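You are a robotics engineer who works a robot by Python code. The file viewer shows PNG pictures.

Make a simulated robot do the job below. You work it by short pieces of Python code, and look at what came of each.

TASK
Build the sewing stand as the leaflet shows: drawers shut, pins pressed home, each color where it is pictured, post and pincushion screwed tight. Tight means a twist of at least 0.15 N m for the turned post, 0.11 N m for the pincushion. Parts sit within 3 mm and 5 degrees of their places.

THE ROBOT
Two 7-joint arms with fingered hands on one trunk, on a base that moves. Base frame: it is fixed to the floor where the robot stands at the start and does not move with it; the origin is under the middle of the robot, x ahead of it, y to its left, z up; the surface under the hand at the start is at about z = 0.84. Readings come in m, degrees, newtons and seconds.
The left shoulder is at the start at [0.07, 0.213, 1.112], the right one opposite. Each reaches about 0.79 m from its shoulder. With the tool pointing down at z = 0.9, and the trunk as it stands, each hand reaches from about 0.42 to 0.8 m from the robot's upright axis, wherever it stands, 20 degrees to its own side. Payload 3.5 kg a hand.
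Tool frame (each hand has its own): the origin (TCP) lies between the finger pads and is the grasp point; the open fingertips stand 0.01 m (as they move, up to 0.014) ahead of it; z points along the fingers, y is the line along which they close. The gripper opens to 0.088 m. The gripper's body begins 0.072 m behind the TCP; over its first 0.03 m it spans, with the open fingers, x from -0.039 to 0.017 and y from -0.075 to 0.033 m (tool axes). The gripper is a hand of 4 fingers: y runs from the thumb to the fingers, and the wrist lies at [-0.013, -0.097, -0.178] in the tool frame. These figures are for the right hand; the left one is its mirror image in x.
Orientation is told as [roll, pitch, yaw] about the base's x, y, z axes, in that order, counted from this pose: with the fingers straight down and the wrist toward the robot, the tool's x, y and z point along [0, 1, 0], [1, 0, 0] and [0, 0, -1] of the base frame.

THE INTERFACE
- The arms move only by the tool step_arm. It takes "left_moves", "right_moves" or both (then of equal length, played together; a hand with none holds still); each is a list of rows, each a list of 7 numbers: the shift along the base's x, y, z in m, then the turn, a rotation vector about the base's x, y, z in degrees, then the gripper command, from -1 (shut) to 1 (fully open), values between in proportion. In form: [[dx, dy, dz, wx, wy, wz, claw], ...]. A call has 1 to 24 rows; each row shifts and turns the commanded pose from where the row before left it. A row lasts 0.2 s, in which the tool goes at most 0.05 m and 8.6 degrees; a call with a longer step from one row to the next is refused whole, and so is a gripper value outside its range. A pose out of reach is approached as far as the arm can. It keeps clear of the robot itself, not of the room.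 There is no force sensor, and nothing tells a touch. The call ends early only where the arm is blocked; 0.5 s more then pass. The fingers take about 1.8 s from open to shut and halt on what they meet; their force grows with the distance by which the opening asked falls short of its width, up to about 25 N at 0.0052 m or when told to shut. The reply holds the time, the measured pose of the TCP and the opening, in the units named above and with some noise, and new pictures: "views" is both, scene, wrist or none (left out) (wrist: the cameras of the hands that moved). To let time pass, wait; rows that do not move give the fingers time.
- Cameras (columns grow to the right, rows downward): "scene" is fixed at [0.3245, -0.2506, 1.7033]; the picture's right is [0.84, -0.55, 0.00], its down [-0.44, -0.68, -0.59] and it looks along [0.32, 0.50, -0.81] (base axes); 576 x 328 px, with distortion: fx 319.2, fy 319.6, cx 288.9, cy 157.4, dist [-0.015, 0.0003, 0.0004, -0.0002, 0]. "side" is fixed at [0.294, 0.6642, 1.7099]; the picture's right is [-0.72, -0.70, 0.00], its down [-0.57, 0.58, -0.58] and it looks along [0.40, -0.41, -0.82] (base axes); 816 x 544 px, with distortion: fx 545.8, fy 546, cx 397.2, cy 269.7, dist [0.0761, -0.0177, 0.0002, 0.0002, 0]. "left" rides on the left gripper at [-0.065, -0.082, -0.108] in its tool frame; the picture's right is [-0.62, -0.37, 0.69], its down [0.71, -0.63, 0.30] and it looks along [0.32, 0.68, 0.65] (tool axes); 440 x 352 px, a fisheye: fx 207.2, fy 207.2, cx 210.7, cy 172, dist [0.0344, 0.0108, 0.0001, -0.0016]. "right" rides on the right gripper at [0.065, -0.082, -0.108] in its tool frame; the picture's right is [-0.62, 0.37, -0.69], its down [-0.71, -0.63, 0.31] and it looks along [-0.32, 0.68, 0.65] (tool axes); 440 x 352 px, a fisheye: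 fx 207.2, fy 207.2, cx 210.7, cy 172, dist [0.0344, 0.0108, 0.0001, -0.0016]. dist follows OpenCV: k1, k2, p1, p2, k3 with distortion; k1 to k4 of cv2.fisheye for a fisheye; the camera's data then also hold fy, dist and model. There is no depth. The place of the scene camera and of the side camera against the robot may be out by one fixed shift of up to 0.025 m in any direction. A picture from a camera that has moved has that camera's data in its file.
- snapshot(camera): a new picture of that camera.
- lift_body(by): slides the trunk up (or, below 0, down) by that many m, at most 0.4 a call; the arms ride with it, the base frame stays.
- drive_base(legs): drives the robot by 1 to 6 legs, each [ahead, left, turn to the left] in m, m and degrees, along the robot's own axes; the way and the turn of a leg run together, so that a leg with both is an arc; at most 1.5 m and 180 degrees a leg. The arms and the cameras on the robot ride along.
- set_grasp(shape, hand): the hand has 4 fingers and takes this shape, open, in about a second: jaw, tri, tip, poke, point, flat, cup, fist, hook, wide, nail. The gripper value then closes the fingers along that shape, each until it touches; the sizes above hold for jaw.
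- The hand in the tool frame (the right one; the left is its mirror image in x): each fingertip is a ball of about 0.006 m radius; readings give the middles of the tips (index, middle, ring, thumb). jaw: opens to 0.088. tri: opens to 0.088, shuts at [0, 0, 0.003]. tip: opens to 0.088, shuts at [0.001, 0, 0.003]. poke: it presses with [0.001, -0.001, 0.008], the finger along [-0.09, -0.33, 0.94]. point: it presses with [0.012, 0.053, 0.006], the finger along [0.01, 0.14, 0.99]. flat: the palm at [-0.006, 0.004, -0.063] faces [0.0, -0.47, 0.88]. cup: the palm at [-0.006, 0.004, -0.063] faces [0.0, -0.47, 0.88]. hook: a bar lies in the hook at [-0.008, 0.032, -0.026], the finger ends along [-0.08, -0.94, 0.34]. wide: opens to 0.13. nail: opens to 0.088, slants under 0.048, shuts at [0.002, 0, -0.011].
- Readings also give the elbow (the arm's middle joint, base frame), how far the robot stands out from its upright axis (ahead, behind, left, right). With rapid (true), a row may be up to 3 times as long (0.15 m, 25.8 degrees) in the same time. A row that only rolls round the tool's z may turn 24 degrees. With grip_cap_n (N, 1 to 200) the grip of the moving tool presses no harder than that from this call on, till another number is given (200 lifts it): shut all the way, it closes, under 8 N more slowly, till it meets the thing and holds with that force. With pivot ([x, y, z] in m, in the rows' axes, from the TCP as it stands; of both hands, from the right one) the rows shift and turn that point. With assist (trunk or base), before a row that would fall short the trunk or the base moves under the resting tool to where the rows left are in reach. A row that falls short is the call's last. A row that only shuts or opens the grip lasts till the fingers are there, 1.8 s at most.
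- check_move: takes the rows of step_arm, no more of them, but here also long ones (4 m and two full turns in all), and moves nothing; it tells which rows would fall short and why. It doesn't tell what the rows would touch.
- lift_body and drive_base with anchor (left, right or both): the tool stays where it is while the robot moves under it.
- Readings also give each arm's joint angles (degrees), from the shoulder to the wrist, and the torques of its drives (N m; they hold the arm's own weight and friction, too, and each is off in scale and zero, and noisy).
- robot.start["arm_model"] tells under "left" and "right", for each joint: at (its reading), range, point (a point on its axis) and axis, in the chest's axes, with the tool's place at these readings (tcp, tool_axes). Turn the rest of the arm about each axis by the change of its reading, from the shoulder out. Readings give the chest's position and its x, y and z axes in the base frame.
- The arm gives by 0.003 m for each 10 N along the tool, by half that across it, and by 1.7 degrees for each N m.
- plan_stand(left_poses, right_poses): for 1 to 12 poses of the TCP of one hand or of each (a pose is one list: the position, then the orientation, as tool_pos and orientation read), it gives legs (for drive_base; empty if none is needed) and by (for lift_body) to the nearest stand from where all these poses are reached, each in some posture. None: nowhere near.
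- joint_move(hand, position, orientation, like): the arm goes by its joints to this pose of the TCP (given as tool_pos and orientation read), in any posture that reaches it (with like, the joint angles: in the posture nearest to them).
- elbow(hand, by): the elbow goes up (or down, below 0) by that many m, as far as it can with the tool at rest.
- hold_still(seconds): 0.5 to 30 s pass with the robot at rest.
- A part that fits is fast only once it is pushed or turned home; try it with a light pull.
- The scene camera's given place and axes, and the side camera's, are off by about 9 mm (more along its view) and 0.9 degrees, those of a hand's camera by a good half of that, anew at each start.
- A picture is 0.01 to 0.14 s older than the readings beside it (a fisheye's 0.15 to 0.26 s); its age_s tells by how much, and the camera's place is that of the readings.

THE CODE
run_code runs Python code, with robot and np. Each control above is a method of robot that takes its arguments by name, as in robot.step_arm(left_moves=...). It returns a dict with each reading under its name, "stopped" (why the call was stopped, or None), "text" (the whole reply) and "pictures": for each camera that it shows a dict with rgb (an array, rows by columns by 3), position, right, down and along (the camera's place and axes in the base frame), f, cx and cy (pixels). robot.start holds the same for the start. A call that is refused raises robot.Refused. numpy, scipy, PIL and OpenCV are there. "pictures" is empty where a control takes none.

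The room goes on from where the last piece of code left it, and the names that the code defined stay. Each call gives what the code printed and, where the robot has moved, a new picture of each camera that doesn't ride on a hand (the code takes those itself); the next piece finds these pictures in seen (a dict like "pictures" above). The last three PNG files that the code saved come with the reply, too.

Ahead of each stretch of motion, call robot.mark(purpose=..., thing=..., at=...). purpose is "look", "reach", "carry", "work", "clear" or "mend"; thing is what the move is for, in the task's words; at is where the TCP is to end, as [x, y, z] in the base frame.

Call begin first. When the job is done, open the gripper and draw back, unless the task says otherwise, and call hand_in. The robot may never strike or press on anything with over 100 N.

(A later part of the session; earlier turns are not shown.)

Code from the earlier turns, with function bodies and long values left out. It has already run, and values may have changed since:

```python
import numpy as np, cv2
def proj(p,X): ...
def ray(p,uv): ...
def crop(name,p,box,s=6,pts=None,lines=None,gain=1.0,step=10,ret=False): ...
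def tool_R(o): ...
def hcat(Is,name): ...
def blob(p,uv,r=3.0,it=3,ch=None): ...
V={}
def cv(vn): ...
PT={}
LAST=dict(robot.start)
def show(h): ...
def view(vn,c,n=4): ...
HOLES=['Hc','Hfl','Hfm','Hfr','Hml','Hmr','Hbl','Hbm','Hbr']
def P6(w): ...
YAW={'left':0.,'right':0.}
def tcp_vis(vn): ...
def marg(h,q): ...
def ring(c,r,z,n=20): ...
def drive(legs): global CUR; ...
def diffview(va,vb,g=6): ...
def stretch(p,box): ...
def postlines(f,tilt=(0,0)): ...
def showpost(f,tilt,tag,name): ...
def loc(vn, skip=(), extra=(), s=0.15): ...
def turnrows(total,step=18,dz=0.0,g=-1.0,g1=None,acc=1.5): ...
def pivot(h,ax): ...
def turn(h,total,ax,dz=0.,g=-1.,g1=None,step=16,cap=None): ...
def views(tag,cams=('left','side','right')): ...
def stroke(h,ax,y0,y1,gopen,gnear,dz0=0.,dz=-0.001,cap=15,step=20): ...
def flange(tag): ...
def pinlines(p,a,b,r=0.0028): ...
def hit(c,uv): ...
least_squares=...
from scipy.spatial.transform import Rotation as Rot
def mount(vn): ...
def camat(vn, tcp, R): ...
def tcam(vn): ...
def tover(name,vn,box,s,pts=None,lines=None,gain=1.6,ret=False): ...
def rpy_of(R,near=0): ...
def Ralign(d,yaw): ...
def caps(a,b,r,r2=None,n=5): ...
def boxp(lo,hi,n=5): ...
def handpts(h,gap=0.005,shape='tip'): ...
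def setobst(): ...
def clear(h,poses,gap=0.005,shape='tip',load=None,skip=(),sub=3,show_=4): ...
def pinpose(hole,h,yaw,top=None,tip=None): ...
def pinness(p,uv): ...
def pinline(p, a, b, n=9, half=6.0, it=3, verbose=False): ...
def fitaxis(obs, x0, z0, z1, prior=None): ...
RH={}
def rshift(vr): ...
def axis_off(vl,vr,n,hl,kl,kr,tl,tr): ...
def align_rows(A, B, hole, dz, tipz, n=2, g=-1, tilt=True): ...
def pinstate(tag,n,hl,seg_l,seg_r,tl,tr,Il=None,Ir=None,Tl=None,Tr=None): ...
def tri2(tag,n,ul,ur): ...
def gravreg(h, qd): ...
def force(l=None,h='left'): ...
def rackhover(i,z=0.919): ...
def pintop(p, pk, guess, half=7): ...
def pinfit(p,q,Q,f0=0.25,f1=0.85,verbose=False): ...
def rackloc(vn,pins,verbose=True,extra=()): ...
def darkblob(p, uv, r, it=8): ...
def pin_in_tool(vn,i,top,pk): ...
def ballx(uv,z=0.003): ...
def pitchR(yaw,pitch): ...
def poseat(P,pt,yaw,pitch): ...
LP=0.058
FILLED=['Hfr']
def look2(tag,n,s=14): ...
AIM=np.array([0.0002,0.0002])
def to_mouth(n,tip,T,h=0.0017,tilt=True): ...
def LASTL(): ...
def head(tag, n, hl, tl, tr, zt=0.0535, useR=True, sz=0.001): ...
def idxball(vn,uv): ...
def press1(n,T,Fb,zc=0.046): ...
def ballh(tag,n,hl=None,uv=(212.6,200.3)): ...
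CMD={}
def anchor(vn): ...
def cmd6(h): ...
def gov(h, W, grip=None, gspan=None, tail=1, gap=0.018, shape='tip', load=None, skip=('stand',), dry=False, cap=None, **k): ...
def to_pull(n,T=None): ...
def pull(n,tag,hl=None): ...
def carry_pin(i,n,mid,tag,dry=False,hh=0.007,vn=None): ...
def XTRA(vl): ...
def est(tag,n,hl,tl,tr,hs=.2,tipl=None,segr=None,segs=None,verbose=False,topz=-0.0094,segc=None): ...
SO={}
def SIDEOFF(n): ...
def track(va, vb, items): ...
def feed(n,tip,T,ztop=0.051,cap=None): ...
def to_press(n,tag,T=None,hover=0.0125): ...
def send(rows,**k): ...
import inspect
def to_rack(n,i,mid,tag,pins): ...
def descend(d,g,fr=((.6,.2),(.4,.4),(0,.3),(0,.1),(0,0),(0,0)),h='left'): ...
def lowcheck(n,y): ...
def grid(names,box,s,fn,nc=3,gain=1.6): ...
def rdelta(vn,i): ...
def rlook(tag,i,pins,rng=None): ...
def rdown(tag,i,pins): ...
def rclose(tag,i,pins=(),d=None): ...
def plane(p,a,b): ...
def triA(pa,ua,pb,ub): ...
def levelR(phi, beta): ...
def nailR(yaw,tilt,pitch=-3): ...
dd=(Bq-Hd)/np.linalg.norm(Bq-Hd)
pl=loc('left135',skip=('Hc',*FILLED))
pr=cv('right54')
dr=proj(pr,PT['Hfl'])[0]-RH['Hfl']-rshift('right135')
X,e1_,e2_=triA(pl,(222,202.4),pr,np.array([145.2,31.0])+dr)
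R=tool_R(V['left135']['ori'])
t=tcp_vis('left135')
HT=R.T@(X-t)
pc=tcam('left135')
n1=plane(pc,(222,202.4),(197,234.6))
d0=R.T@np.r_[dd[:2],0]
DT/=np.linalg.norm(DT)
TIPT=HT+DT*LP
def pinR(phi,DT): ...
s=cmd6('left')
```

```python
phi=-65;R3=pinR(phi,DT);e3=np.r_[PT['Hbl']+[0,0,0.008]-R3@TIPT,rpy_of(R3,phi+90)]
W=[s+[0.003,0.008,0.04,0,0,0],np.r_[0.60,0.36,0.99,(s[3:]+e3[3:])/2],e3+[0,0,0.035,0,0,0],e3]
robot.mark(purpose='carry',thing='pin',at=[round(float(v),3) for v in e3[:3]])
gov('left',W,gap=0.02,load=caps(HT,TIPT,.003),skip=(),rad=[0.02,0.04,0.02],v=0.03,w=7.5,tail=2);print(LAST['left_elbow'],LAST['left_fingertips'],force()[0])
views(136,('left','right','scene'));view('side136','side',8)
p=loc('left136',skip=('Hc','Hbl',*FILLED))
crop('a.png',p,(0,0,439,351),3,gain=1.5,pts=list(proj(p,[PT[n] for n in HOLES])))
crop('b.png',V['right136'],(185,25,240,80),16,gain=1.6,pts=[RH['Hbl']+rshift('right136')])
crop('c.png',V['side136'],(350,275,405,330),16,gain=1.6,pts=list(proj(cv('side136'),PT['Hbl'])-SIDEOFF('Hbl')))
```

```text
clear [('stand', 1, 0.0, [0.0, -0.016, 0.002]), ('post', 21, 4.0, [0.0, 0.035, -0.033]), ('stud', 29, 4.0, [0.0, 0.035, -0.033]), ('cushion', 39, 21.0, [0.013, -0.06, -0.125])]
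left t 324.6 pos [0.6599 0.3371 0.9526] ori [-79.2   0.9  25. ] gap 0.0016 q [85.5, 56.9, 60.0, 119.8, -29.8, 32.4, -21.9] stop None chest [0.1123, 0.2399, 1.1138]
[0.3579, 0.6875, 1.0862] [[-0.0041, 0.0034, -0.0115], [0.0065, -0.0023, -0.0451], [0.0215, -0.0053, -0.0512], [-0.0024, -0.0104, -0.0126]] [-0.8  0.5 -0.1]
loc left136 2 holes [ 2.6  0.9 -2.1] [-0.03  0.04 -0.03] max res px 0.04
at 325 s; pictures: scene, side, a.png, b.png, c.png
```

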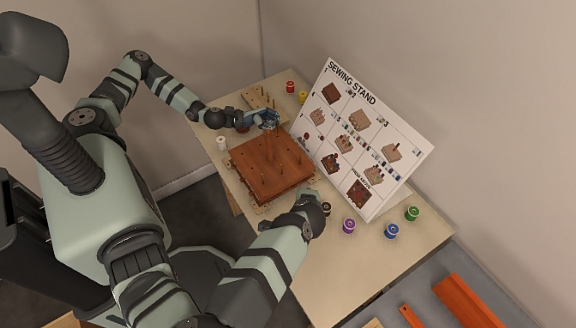

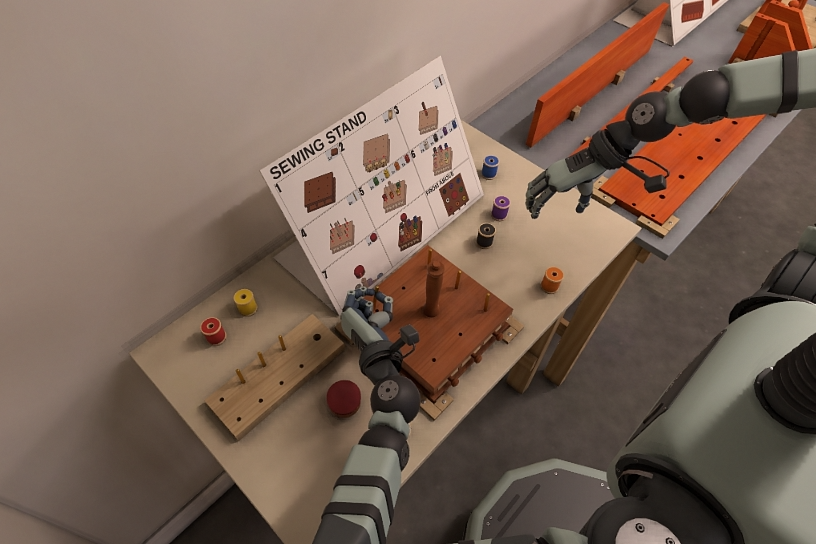

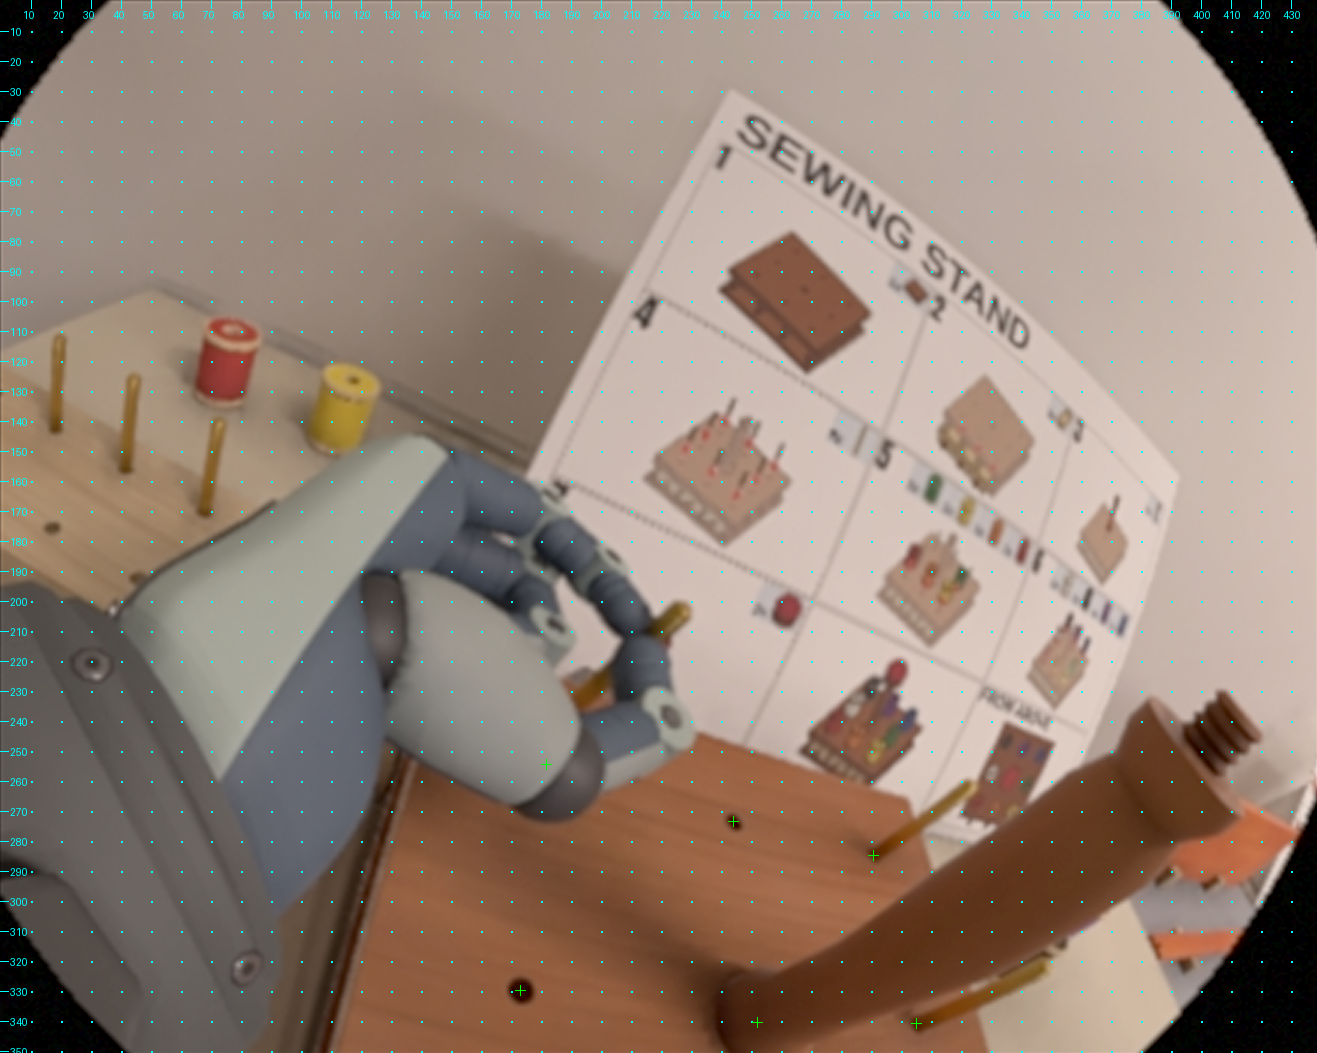

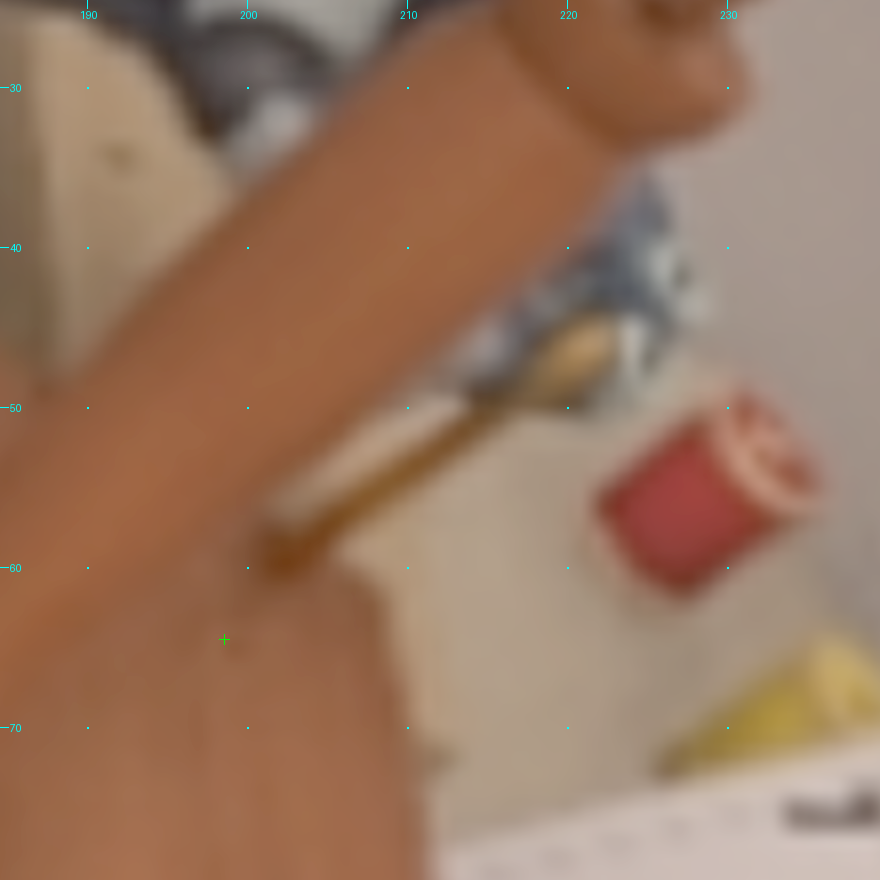

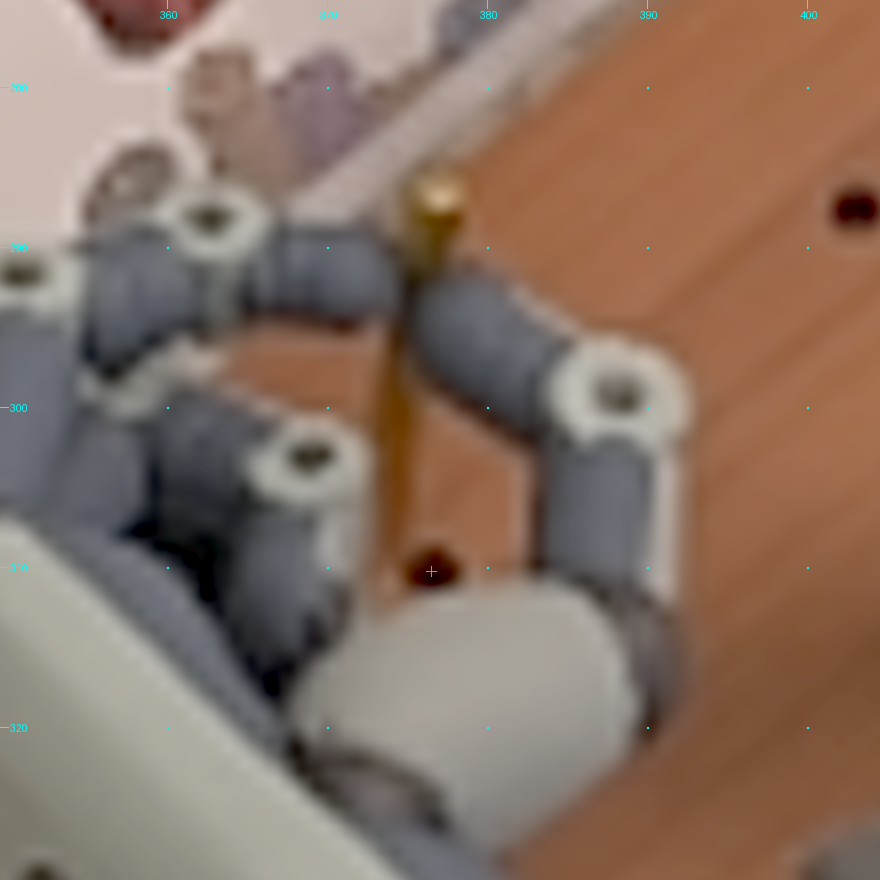

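```python
grid(['left135','left136'],(180,190,240,245),14,'a.png',nc=2)
view('scene136','scene',8)
crop('b.png',V['scene136'],(260,110,295,145),24,gain=1.5,pts=list(proj(cv('scene136'),[PT['Hbl'],PT['Hbm'],PT['Hml']])))
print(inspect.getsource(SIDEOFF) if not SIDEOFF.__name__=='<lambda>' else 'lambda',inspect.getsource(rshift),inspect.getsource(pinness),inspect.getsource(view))
```

```text
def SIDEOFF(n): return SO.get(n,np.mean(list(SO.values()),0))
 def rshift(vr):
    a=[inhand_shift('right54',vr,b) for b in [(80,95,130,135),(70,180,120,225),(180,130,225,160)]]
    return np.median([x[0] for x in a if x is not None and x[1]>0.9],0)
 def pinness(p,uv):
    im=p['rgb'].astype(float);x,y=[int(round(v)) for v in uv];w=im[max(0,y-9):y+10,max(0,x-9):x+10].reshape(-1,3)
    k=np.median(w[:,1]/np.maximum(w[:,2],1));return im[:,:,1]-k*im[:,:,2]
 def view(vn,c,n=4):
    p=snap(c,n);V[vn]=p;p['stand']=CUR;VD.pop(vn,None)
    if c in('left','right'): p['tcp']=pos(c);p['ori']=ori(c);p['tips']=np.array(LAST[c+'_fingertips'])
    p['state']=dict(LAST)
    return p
at 325 s; pictures: a.png, b.png
```

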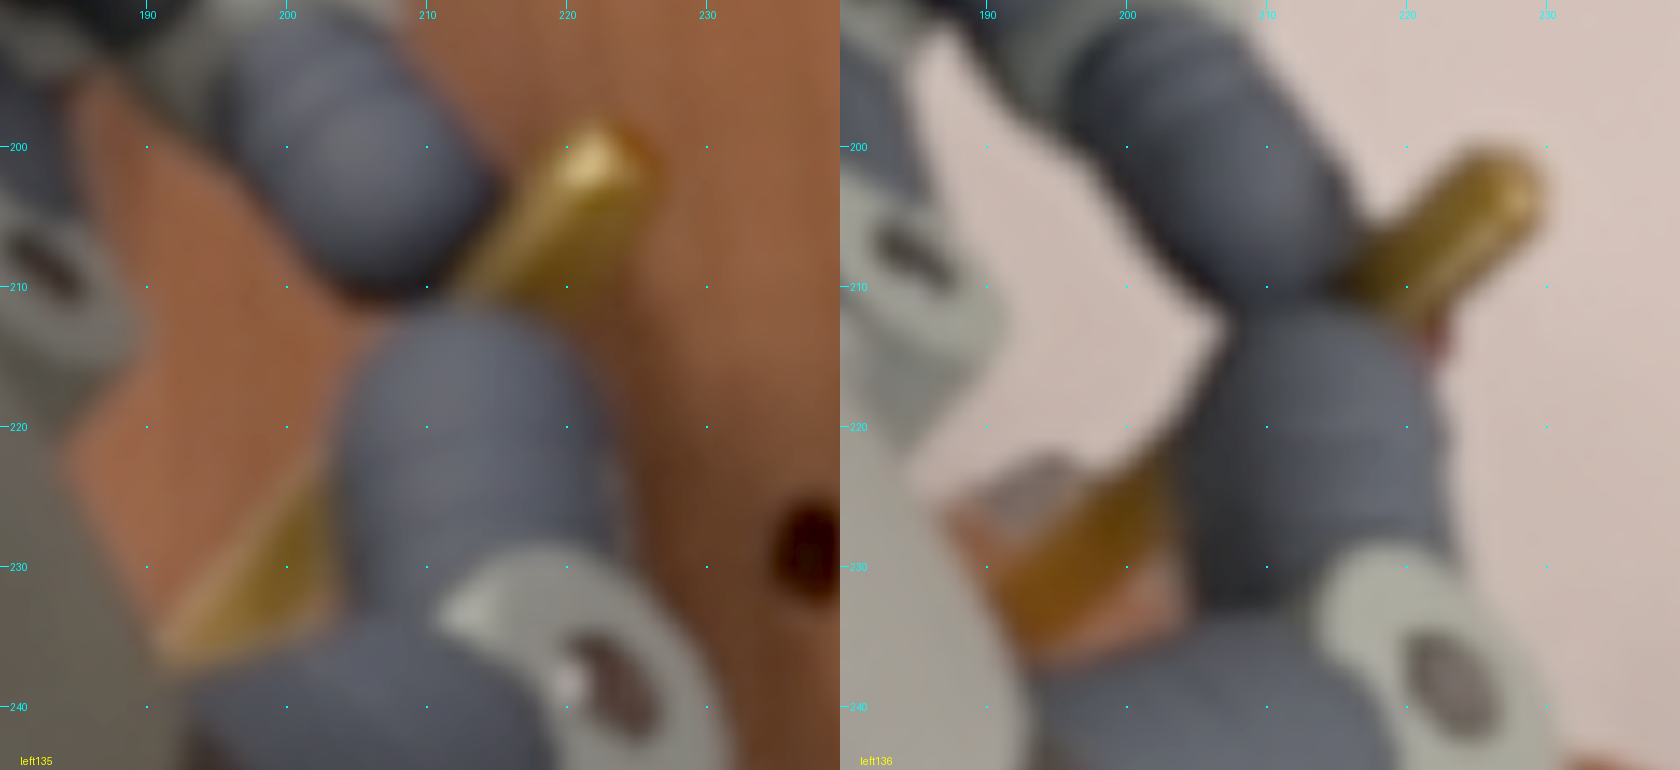

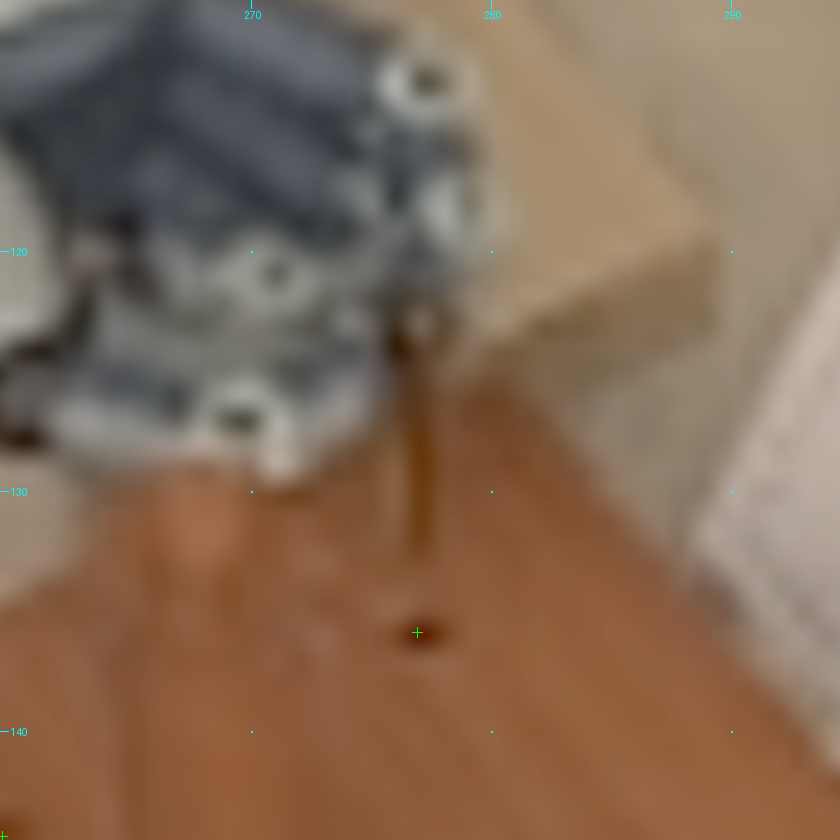

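```python
def est2(tag,n,heads,lines,tips={},verbose=True,prior=None):
    hole=PT[n];C={};off={}
    vl='left%d'%tag;C['l']=loc(vl,skip=('Hc',n,*FILLED),extra=XTRA(vl));off['l']=np.zeros(2)
    C['r']=cv('right54');off['r']=proj(C['r'],hole)[0]-RH[n]-rshift('right%d'%tag)
    if 'side%d'%tag in V: C['s']=cv('side%d'%tag);off['s']=SIDEOFF(n)
    if 'scene%d'%tag in V: C['c']=cv('scene%d'%tag);off['c']=SCO.get(n,np.zeros(2))
    sg=dict(l=.5,r=.3,s=.25,c=.25)
    def f(x):
        T=x[:3];d=np.r_[x[3:],-1];d/=np.linalg.norm(d);r=[]
        for k,uv in heads.items(): r+=list((proj(C[k],T)[0]-uv-off[k])/(sg[k]*1.3))
        for k,uv in tips.items(): r+=list((proj(C[k],T+d*LP)[0]-uv-off[k])/(sg[k]*2))
        for k,pk in lines.items():
            nn=np.cross(T-C[k]['position'],d);nn/=np.linalg.norm(nn);r+=[(ray(C[k],np.array(uv)+off[k])@nn)*C[k]['f']/sg[k]*np.sqrt(2/len(pk)) for uv in pk]
        return np.array(r)
    s=least_squares(f,np.r_[hole+[0,0,0.064],0,0],x_scale=[.001]*3+[.01]*2,loss='soft_l1',f_scale=2);x=s.x;Cv=np.linalg.inv(s.jac.T@s.jac)
    T=x[:3];d=np.r_[x[3:],-1];d/=np.linalg.norm(d);tip=T+d*LP;J=np.c_[np.eye(3),np.array([[LP,0],[0,LP],[0,0]])]
    R=tool_R(V[vl]['ori']);t=tcp_vis(vl)
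    print('top',((T-hole)*1000).round(1),'tip',((tip-hole)*1000).round(2),'sd',(np.sqrt(np.diag(J@Cv@J.T))*1000).round(2),'tilt',np.degrees(np.arccos(-d[2])).round(1),'head in tool',(R.T@(T-t)*1000).round(1),'dir',(R.T@d).round(3))
    if verbose: print('res',s.fun.round(1))
    return T,tip
SCO={'Hbl':np.array([-0.1,0.])}
def pl_(v,a,b,half=4,n=5): return pinline(V[v],a,b,n=n,half=half,verbose=True)
sl=pl_('side136',(374.6,297.5),(374.0,305.5),half=3)
rl=pl_('right136',(206,56.8),(213,51.9),half=3.5)
T,tip=est2(136,'Hbl',dict(l=(225.8,204.0),r=(221.7,45.7),s=(376.7,287.3)),dict(l=[(193.2,232.2),(200.5,226.2)],r=[(205,57.4),(214,51.2)],s=[(374.5,298),(374,305.5)],c=[(276.9,128),(277,131.5)]),dict(r=(202,59.6)))
```

```text
line [374.04 297.47] [374.26 305.52] res [ 0.09 -0.12 -0.01  0.01  0.03] width [2.2 2.8 3.3 2.9 2.8]
line [205.96  56.74] [213.08  52.01] res [ 0.01 -0.01 -0.   -0.01  0.01] width [2.4 2.6 2.6 2.4 2.4]
loc left136 2 holes [ 2.6  0.9 -2.1] [-0.03  0.04 -0.03] max res px 0.04
top [ 0.7 -2.7 67.1] tip [1.63 6.79 9.89] sd [0.59 0.6  0.49] tilt 9.4 head in tool [-13.6  -3.7  -6.4] dir [0.994 0.1   0.046]
res [ 0.4 -0.3  0.5  0.2 -0.8  0.8  0.   0.7  0.9  0.4  1.1  0.3  0.8 -2.2 -1.3 -2.7]
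at 325 s; pictures: none, as the robot has not moved
```

```python
def to_mouth2(n,tip,T,h=0.0025,frac=1.0,dry=False,tail=2):
    vn=LASTL();anchor(vn);d=(T-tip)/np.linalg.norm(T-tip);ax=np.cross(d,[0,0,1.])*frac
    t=tcp_vis(vn);tip2=t+Rot.from_rotvec(ax).apply(tip-t);sh=PT[n]+np.r_[AIM,h]-tip2
    fr=((.4,.2),(.4,.3),(.2,.3),(0,.2)) if np.linalg.norm(ax)>0.05 else ((.7,.4),(.3,.6))
    rows=[[float(v) for v in [sh[0]*f,sh[1]*f,sh[2]*z,*(np.degrees(ax)*f),-1]] for f,z in fr+((0,0),)*tail]
    e=np.r_[t+sh,rpy_of(Rot.from_rotvec(ax).as_matrix()@CMD['left'][1],YAW['left'])];print(e.round(4));clear('left',[e,e-[0,0,h+0.007,0,0,0]],gap=0.005,skip=())
    if dry: return
    send({'left':rows});show('left');print(np.round(sh*1000,1),np.degrees(ax).round(1),force()[0])
def look4(tag,n,boxes=None):
    views(tag,('left','right'));view('side%d'%tag,'side',8);view('scene%d'%tag,'scene',8)
    crop('a.png',V['left%d'%tag],(180,190,240,245),14,gain=1.6)
    a=proj(cv('right54'),[PT[n],PT[n]+[0,0,0.07]]);lo=(a.min(0)-7).astype(int);hi=(a.max(0)+7).astype(int)
    crop('b.png',V['right%d'%tag],(lo[0],lo[1],hi[0],hi[1]),20,gain=1.6,pts=[RH[n]+rshift('right%d'%tag)])
    u=(proj(cv('side%d'%tag),PT[n])[0]-SIDEOFF(n)).astype(int);w=(proj(cv('scene%d'%tag),PT[n])[0]).astype(int)
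    hcat([crop('c.png',V['side%d'%tag],(u[0]-14,u[1]-28,u[0]+14,u[1]+8),24,gain=1.6,ret=True),crop('c.png',V['scene%d'%tag],(w[0]-10,w[1]-20,w[0]+10,w[1]+7),32,gain=1.6,ret=True)],'c.png')
print(LASTL())
to_mouth2('Hbl',tip,T,frac=0.8,h=0.003)
look4(137,'Hbl')
```

```text
left136
[  0.6559   0.3344   0.9474 -85.6765   4.7371  24.681 ]
clear [('stand', 2, 1.0, [0.033, 0.037, -0.01]), ('Swhite', 18, 1.0, [0.013, -0.078, -0.152]), ('cushion', 18, 1.0, [0.013, -0.06, -0.125]), ('post', 56, 0.0, [0.0, -0.022, -0.014])]
left t 325.9 pos [0.6594 0.3358 0.9465] ori [-85.5   4.8  25.1] gap 0.0016 q [81.3, 55.5, 60.0, 117.6, -36.4, 29.7, -19.3] stop None chest [0.1123, 0.24, 1.1138]
[-0.9 -1.  -5.8] [-7.5  0.8  0. ] [ 0.6 -0.5 -0.1]
at 326 s; pictures: scene, side, a.png, b.png, c.png
```

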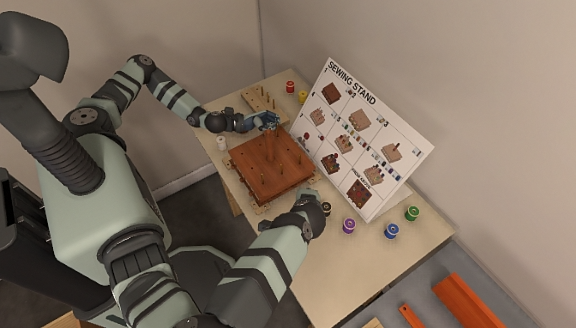

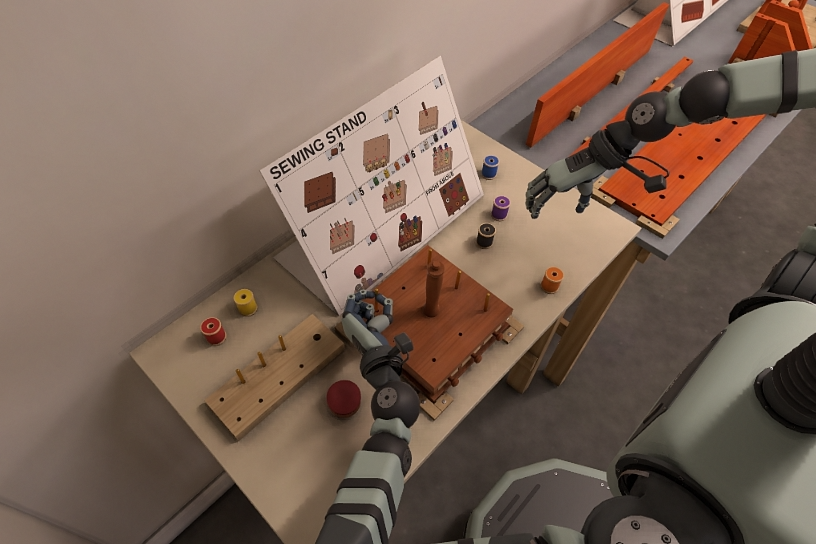

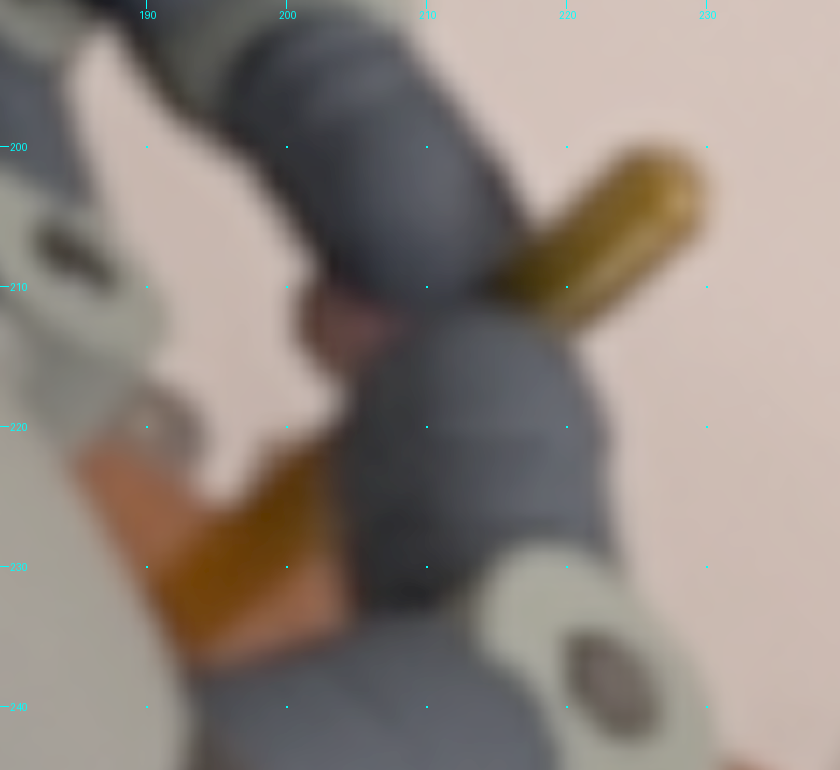

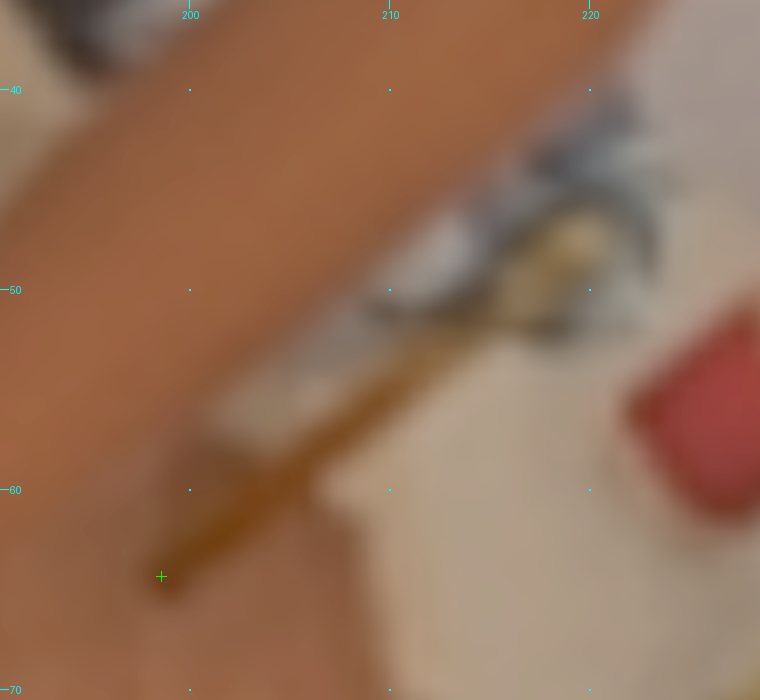

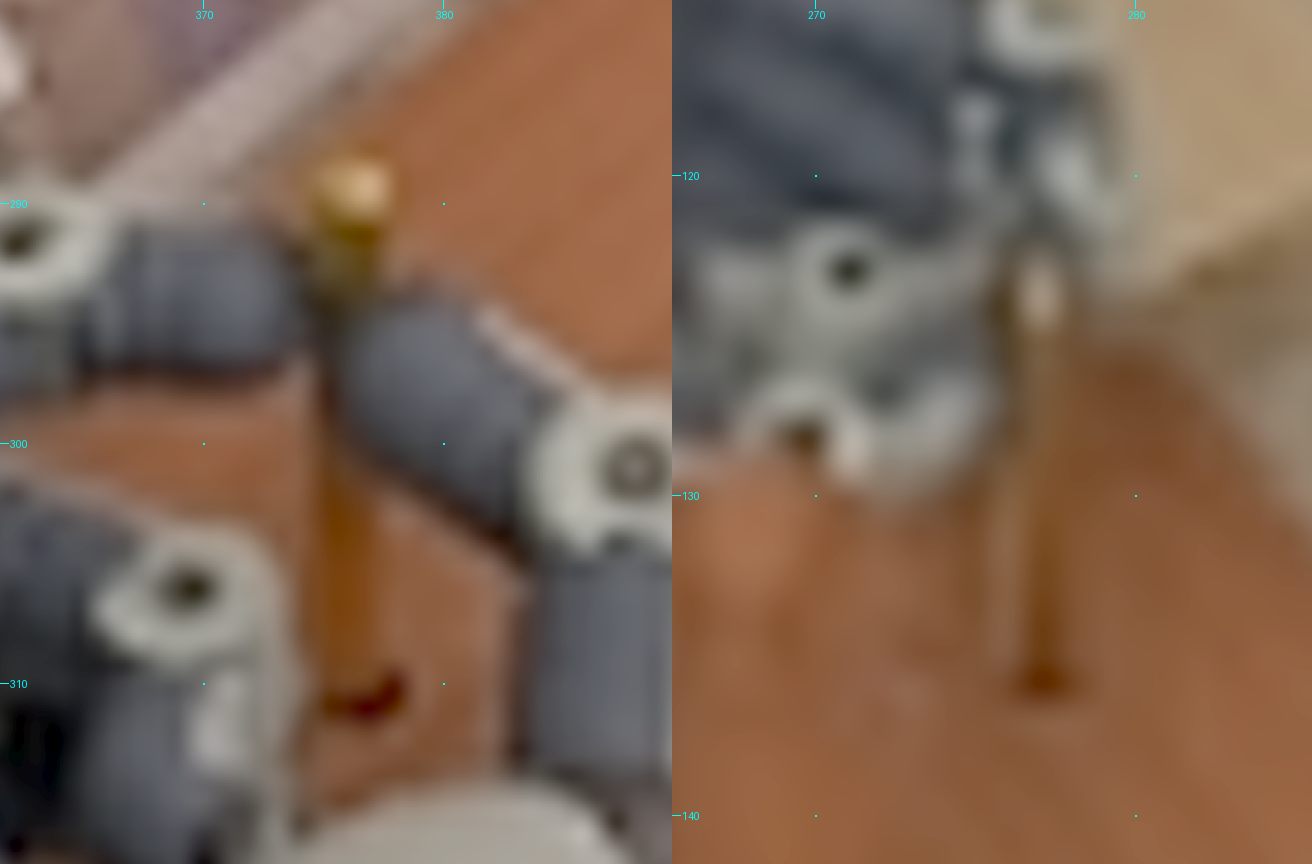

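```python
sl=pl_('side137',(376,303.5),(376,307.5),half=3.2)
rl=pl_('right137',(206.5,58),(211.5,54.2),half=3.5)
rl2=pl_('right137',(200.5,63),(203,61),half=3.5)
cl=pl_('scene137',(277,130),(277,134),half=3)
T,tip=est2(137,'Hbl',dict(l=(225.9,204.0),r=(219.6,47.3),s=(376.2,289.6)),dict(l=[(193.2,232.2),(200.5,226.2)],r=[rl[0],rl[-1],rl2[0],rl2[-1]],s=[sl[0],sl[-1]],c=[cl[0],cl[-1]]))
print(proj(cv('side137'),PT['Hbl'])-SIDEOFF('Hbl'),blob(V['side136'],np.array([376.5,310.2]),2.6,it=6,ch=0),blob(V['scene136'],np.array([277,136.]),2.2,it=6,ch=0),proj(cv('scene136'),PT['Hbl']))
```

```text
line [375.95 303.5 ] [375.44 307.49] res [-0.01 -0.04  0.08  0.03 -0.05] width [2.9 3.1 3.5 3.5 3.4]
line [206.51  58.01] [211.36  54.02] res [-0.05  0.06  0.01 -0.02 -0.01] width [2.4 2.6 2.7 2.8 2.8]
line [200.4   62.87] [202.98  60.98] res [-0.04  0.01  0.04  0.04 -0.06] width [2.7 2.7 2.6 2.7 2.8]
line [277.67 130.01] [277.18 134.  ] res [-0.11  0.08  0.1   0.01 -0.08] width [2.  1.3 1.2 1.1 1.1]
loc left137 2 holes [ 3.1 -0.3 -1. ] [ 0.    0.05 -0.03] max res px 0.06
top [ 1.1 -1.8 61.4] tip [1.39 0.9  3.46] sd [0.45 0.45 0.51] tilt 2.7 head in tool [-13.1  -3.9  -6.5] dir [0.994 0.107 0.037]
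res [ 0.2  0.7  0.8 -0.  -0.7  0.1  0.5  0.3  0.3  0.2  0.7  0.2 -1.3  0.2 -2.7 -0.3]
[[376.4985 310.2808]] [376.4067 310.1715] [277.0716 135.9577] [[276.9082 135.8844]]
at 326 s; pictures: none, as the robot has not moved
```

```python
send({'left':[[-0.0012,-0.0008,-0.0023,0,0,0,-1]]+[[0,0,0,0,0,0,-1]]*2});show('left');print(force()[0])
look4(138,'Hbl')
sl=pl_('side138',(376.3,304),(376.3,308),half=3.2)
rl=pl_('right138',(206,58.2),(211,54.4),half=3.5)
rl2=pl_('right138',(200.5,62.8),(203,60.9),half=3.5)
```

```text
left t 326.6 pos [0.6578 0.3326 0.9443] ori [-85.5   4.8  25.1] gap 0.0016 q [80.9, 55.2, 59.9, 117.6, -37.0, 29.8, -19.8] stop None chest [0.1124, 0.24, 1.1138]
[-0.7  0.7  0.2]
line [376.89 304.03] [376.29 308.  ] res [-0.02 -0.05  0.08  0.06 -0.08] width [3.  3.3 3.7 3.7 3.6]
line [205.87  58.03] [210.91  54.28] res [-0.02 -0.02  0.05  0.04 -0.05] width [2.4 2.6 2.7 2.7 2.6]
line [200.22  62.43] [202.7  60.5] res [-0.01 -0.02  0.03  0.06 -0.05] width [3.1 3.2 3.1 3.  3.2]
at 327 s; pictures: scene, side, a.png, b.png, c.png
```

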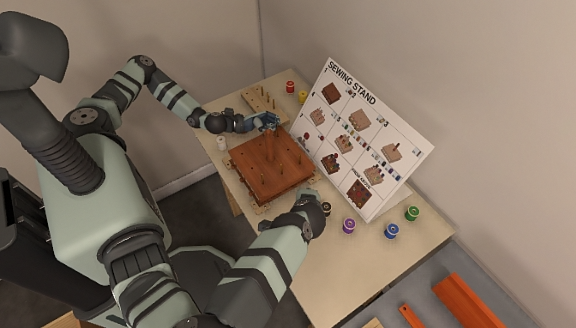

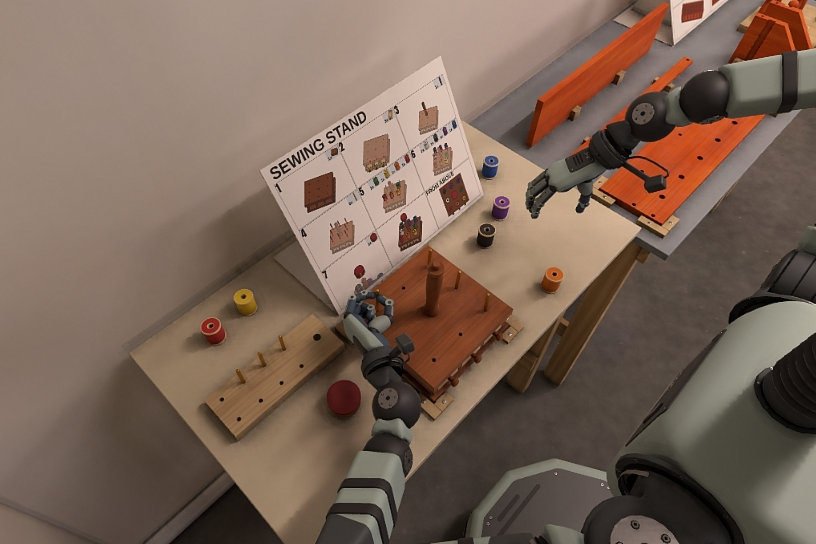

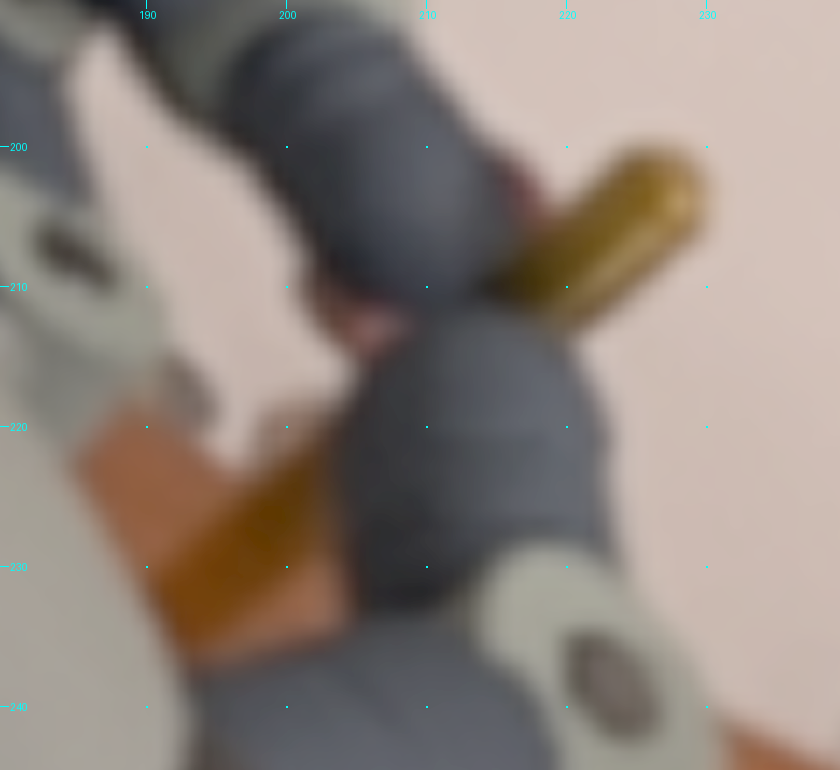

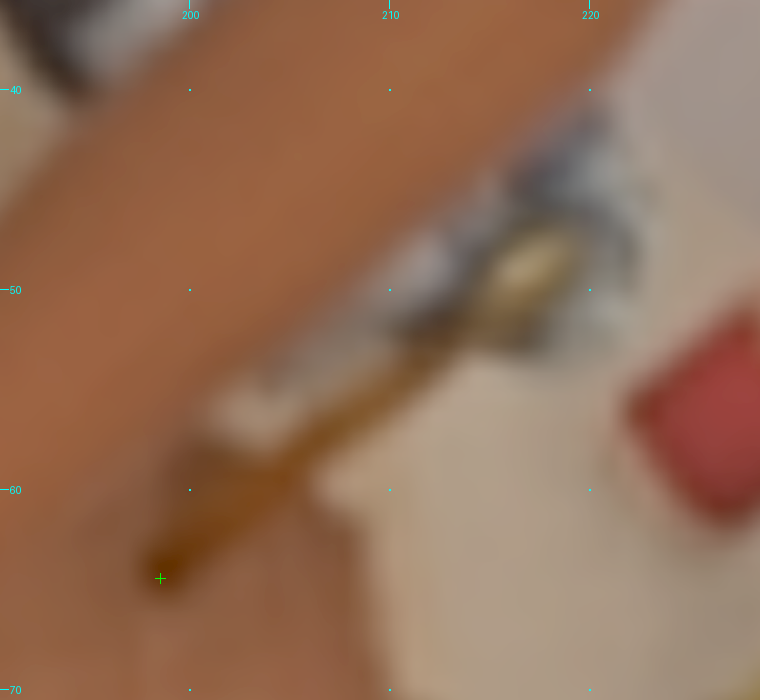

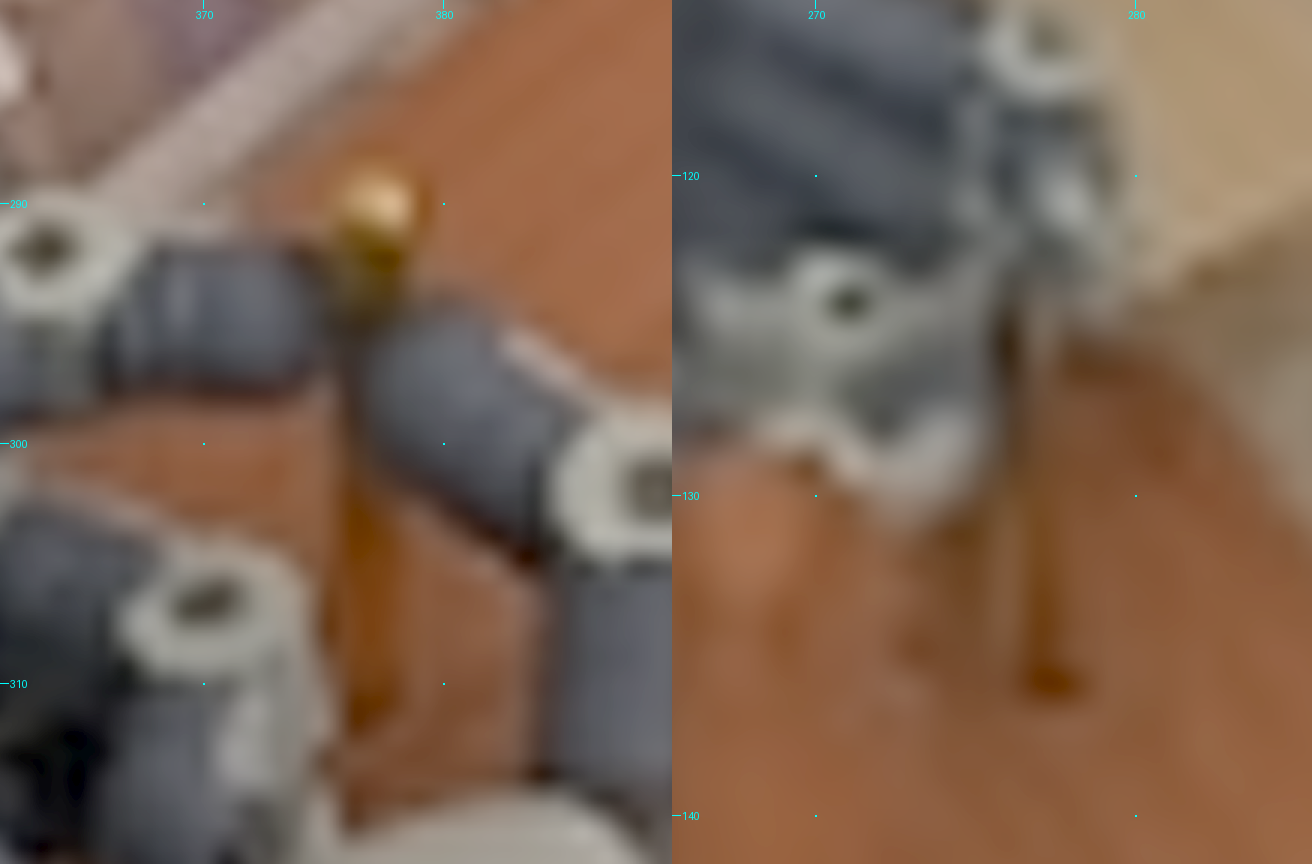

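```python
SO['Hbl']=proj(cv('side137'),PT['Hbl'])[0]-np.array([376.42,310.2]);SCO['Hbl']=np.array([-0.16,-0.07])
T,tip=est2(138,'Hbl',dict(l=(225.9,204.0),r=(218.3,47.9),s=(377.3,290.4)),dict(l=[(193.2,232.2),(200.5,226.2)],r=[rl[0],rl[-1],rl2[0],rl2[-1]],s=[(376.85,304),(376.6,308)],c=[(276.9,131),(277.0,134)]))
pr=cv('right54');dr=proj(pr,PT['Hbl'])[0]-RH['Hbl']-rshift('right138')
print([ (proj(pr,PT['Hbl']+np.array(d))[0]-dr).round(2) for d in [(0,0,0),(.001,0,0),(0,.001,0),(0,0,.02),(0,0,.06)]])
print(rshift('right138'),rshift('right137'),[blob(V[v],RH['Hbl'],2.2,it=6,ch=0) for v in('right54','right106','right122','right123','right128')])
print((tcp_vis('left138')-tcp_vis('left137'))*1000)
```

```text
loc left138 2 holes [ 2.1  0.8 -1.1] [ 0.    0.   -0.04] max res px 0.06
top [-0.6 -3.  59.3] tip [-0.59  0.2   1.35] sd [0.46 0.47 0.51] tilt 3.1 head in tool [-13.1  -3.8  -6.7] dir [0.994 0.106 0.028]
res [ 0.2  0.6  0.7 -0.  -0.5  0.2  0.2  0.1  0.  -0.4  0.4  0.3 -0.4  0.1 -0.2 -0.5]
[array([198.57,  64.43]), array([198.92,  64.64]), array([198.53,  64.12]), array([205.  ,  58.76]), array([218.84,  46.93])]
[-0.04  0.07] [-0.02  0.01] [array([199.0781,  65.0926]), array([197.6967,  64.517 ]), array([198.3164,  64.1091]), array([198.2901,  64.0611]), array([198.9641,  65.0942])]
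[-1.6836 -1.3011 -2.1606]
at 327 s; pictures: none, as the robot has not moved
```

```python
robot.mark(purpose='work',thing='pin',at=[0.657,0.334,0.937])
f0=force()[0]
send({'left':[[0.0004,0.0001,-0.001,0,0,0,-1],[0,0,-0.002,0,0,0,-1]]+[[0,0,0,0,0,0,-1]]*2});show('left');print(f0,force()[0],LAST['left_fingertips'])
look4(139,'Hbl')
loc('left139',skip=('Hc','Hbl',*FILLED));print((tcp_vis('left139')-tcp_vis('left138'))*1000)
```

```text
left t 328.1 pos [0.6575 0.3337 0.9405] ori [-85.4   4.8  25.1] gap 0.0016 q [80.7, 55.3, 60.6, 117.7, -36.4, 29.9, -19.7] stop None chest [0.1142, 0.2405, 1.1091]
[-0.7  0.7  0.2] [-1.9  1.2  1.6] [[-0.0041, 0.0034, -0.0115], [0.0065, -0.0023, -0.0451], [0.0215, -0.0053, -0.0512], [-0.0024, -0.0104, -0.0126]]
loc left139 2 holes [ 2.2  0.6 -3.1] [ 0.02 -0.   -0.05] max res px 0.12
[ 0.0151  0.6986 -3.6448]
at 328 s; pictures: scene, side, a.png, b.png, c.png
```

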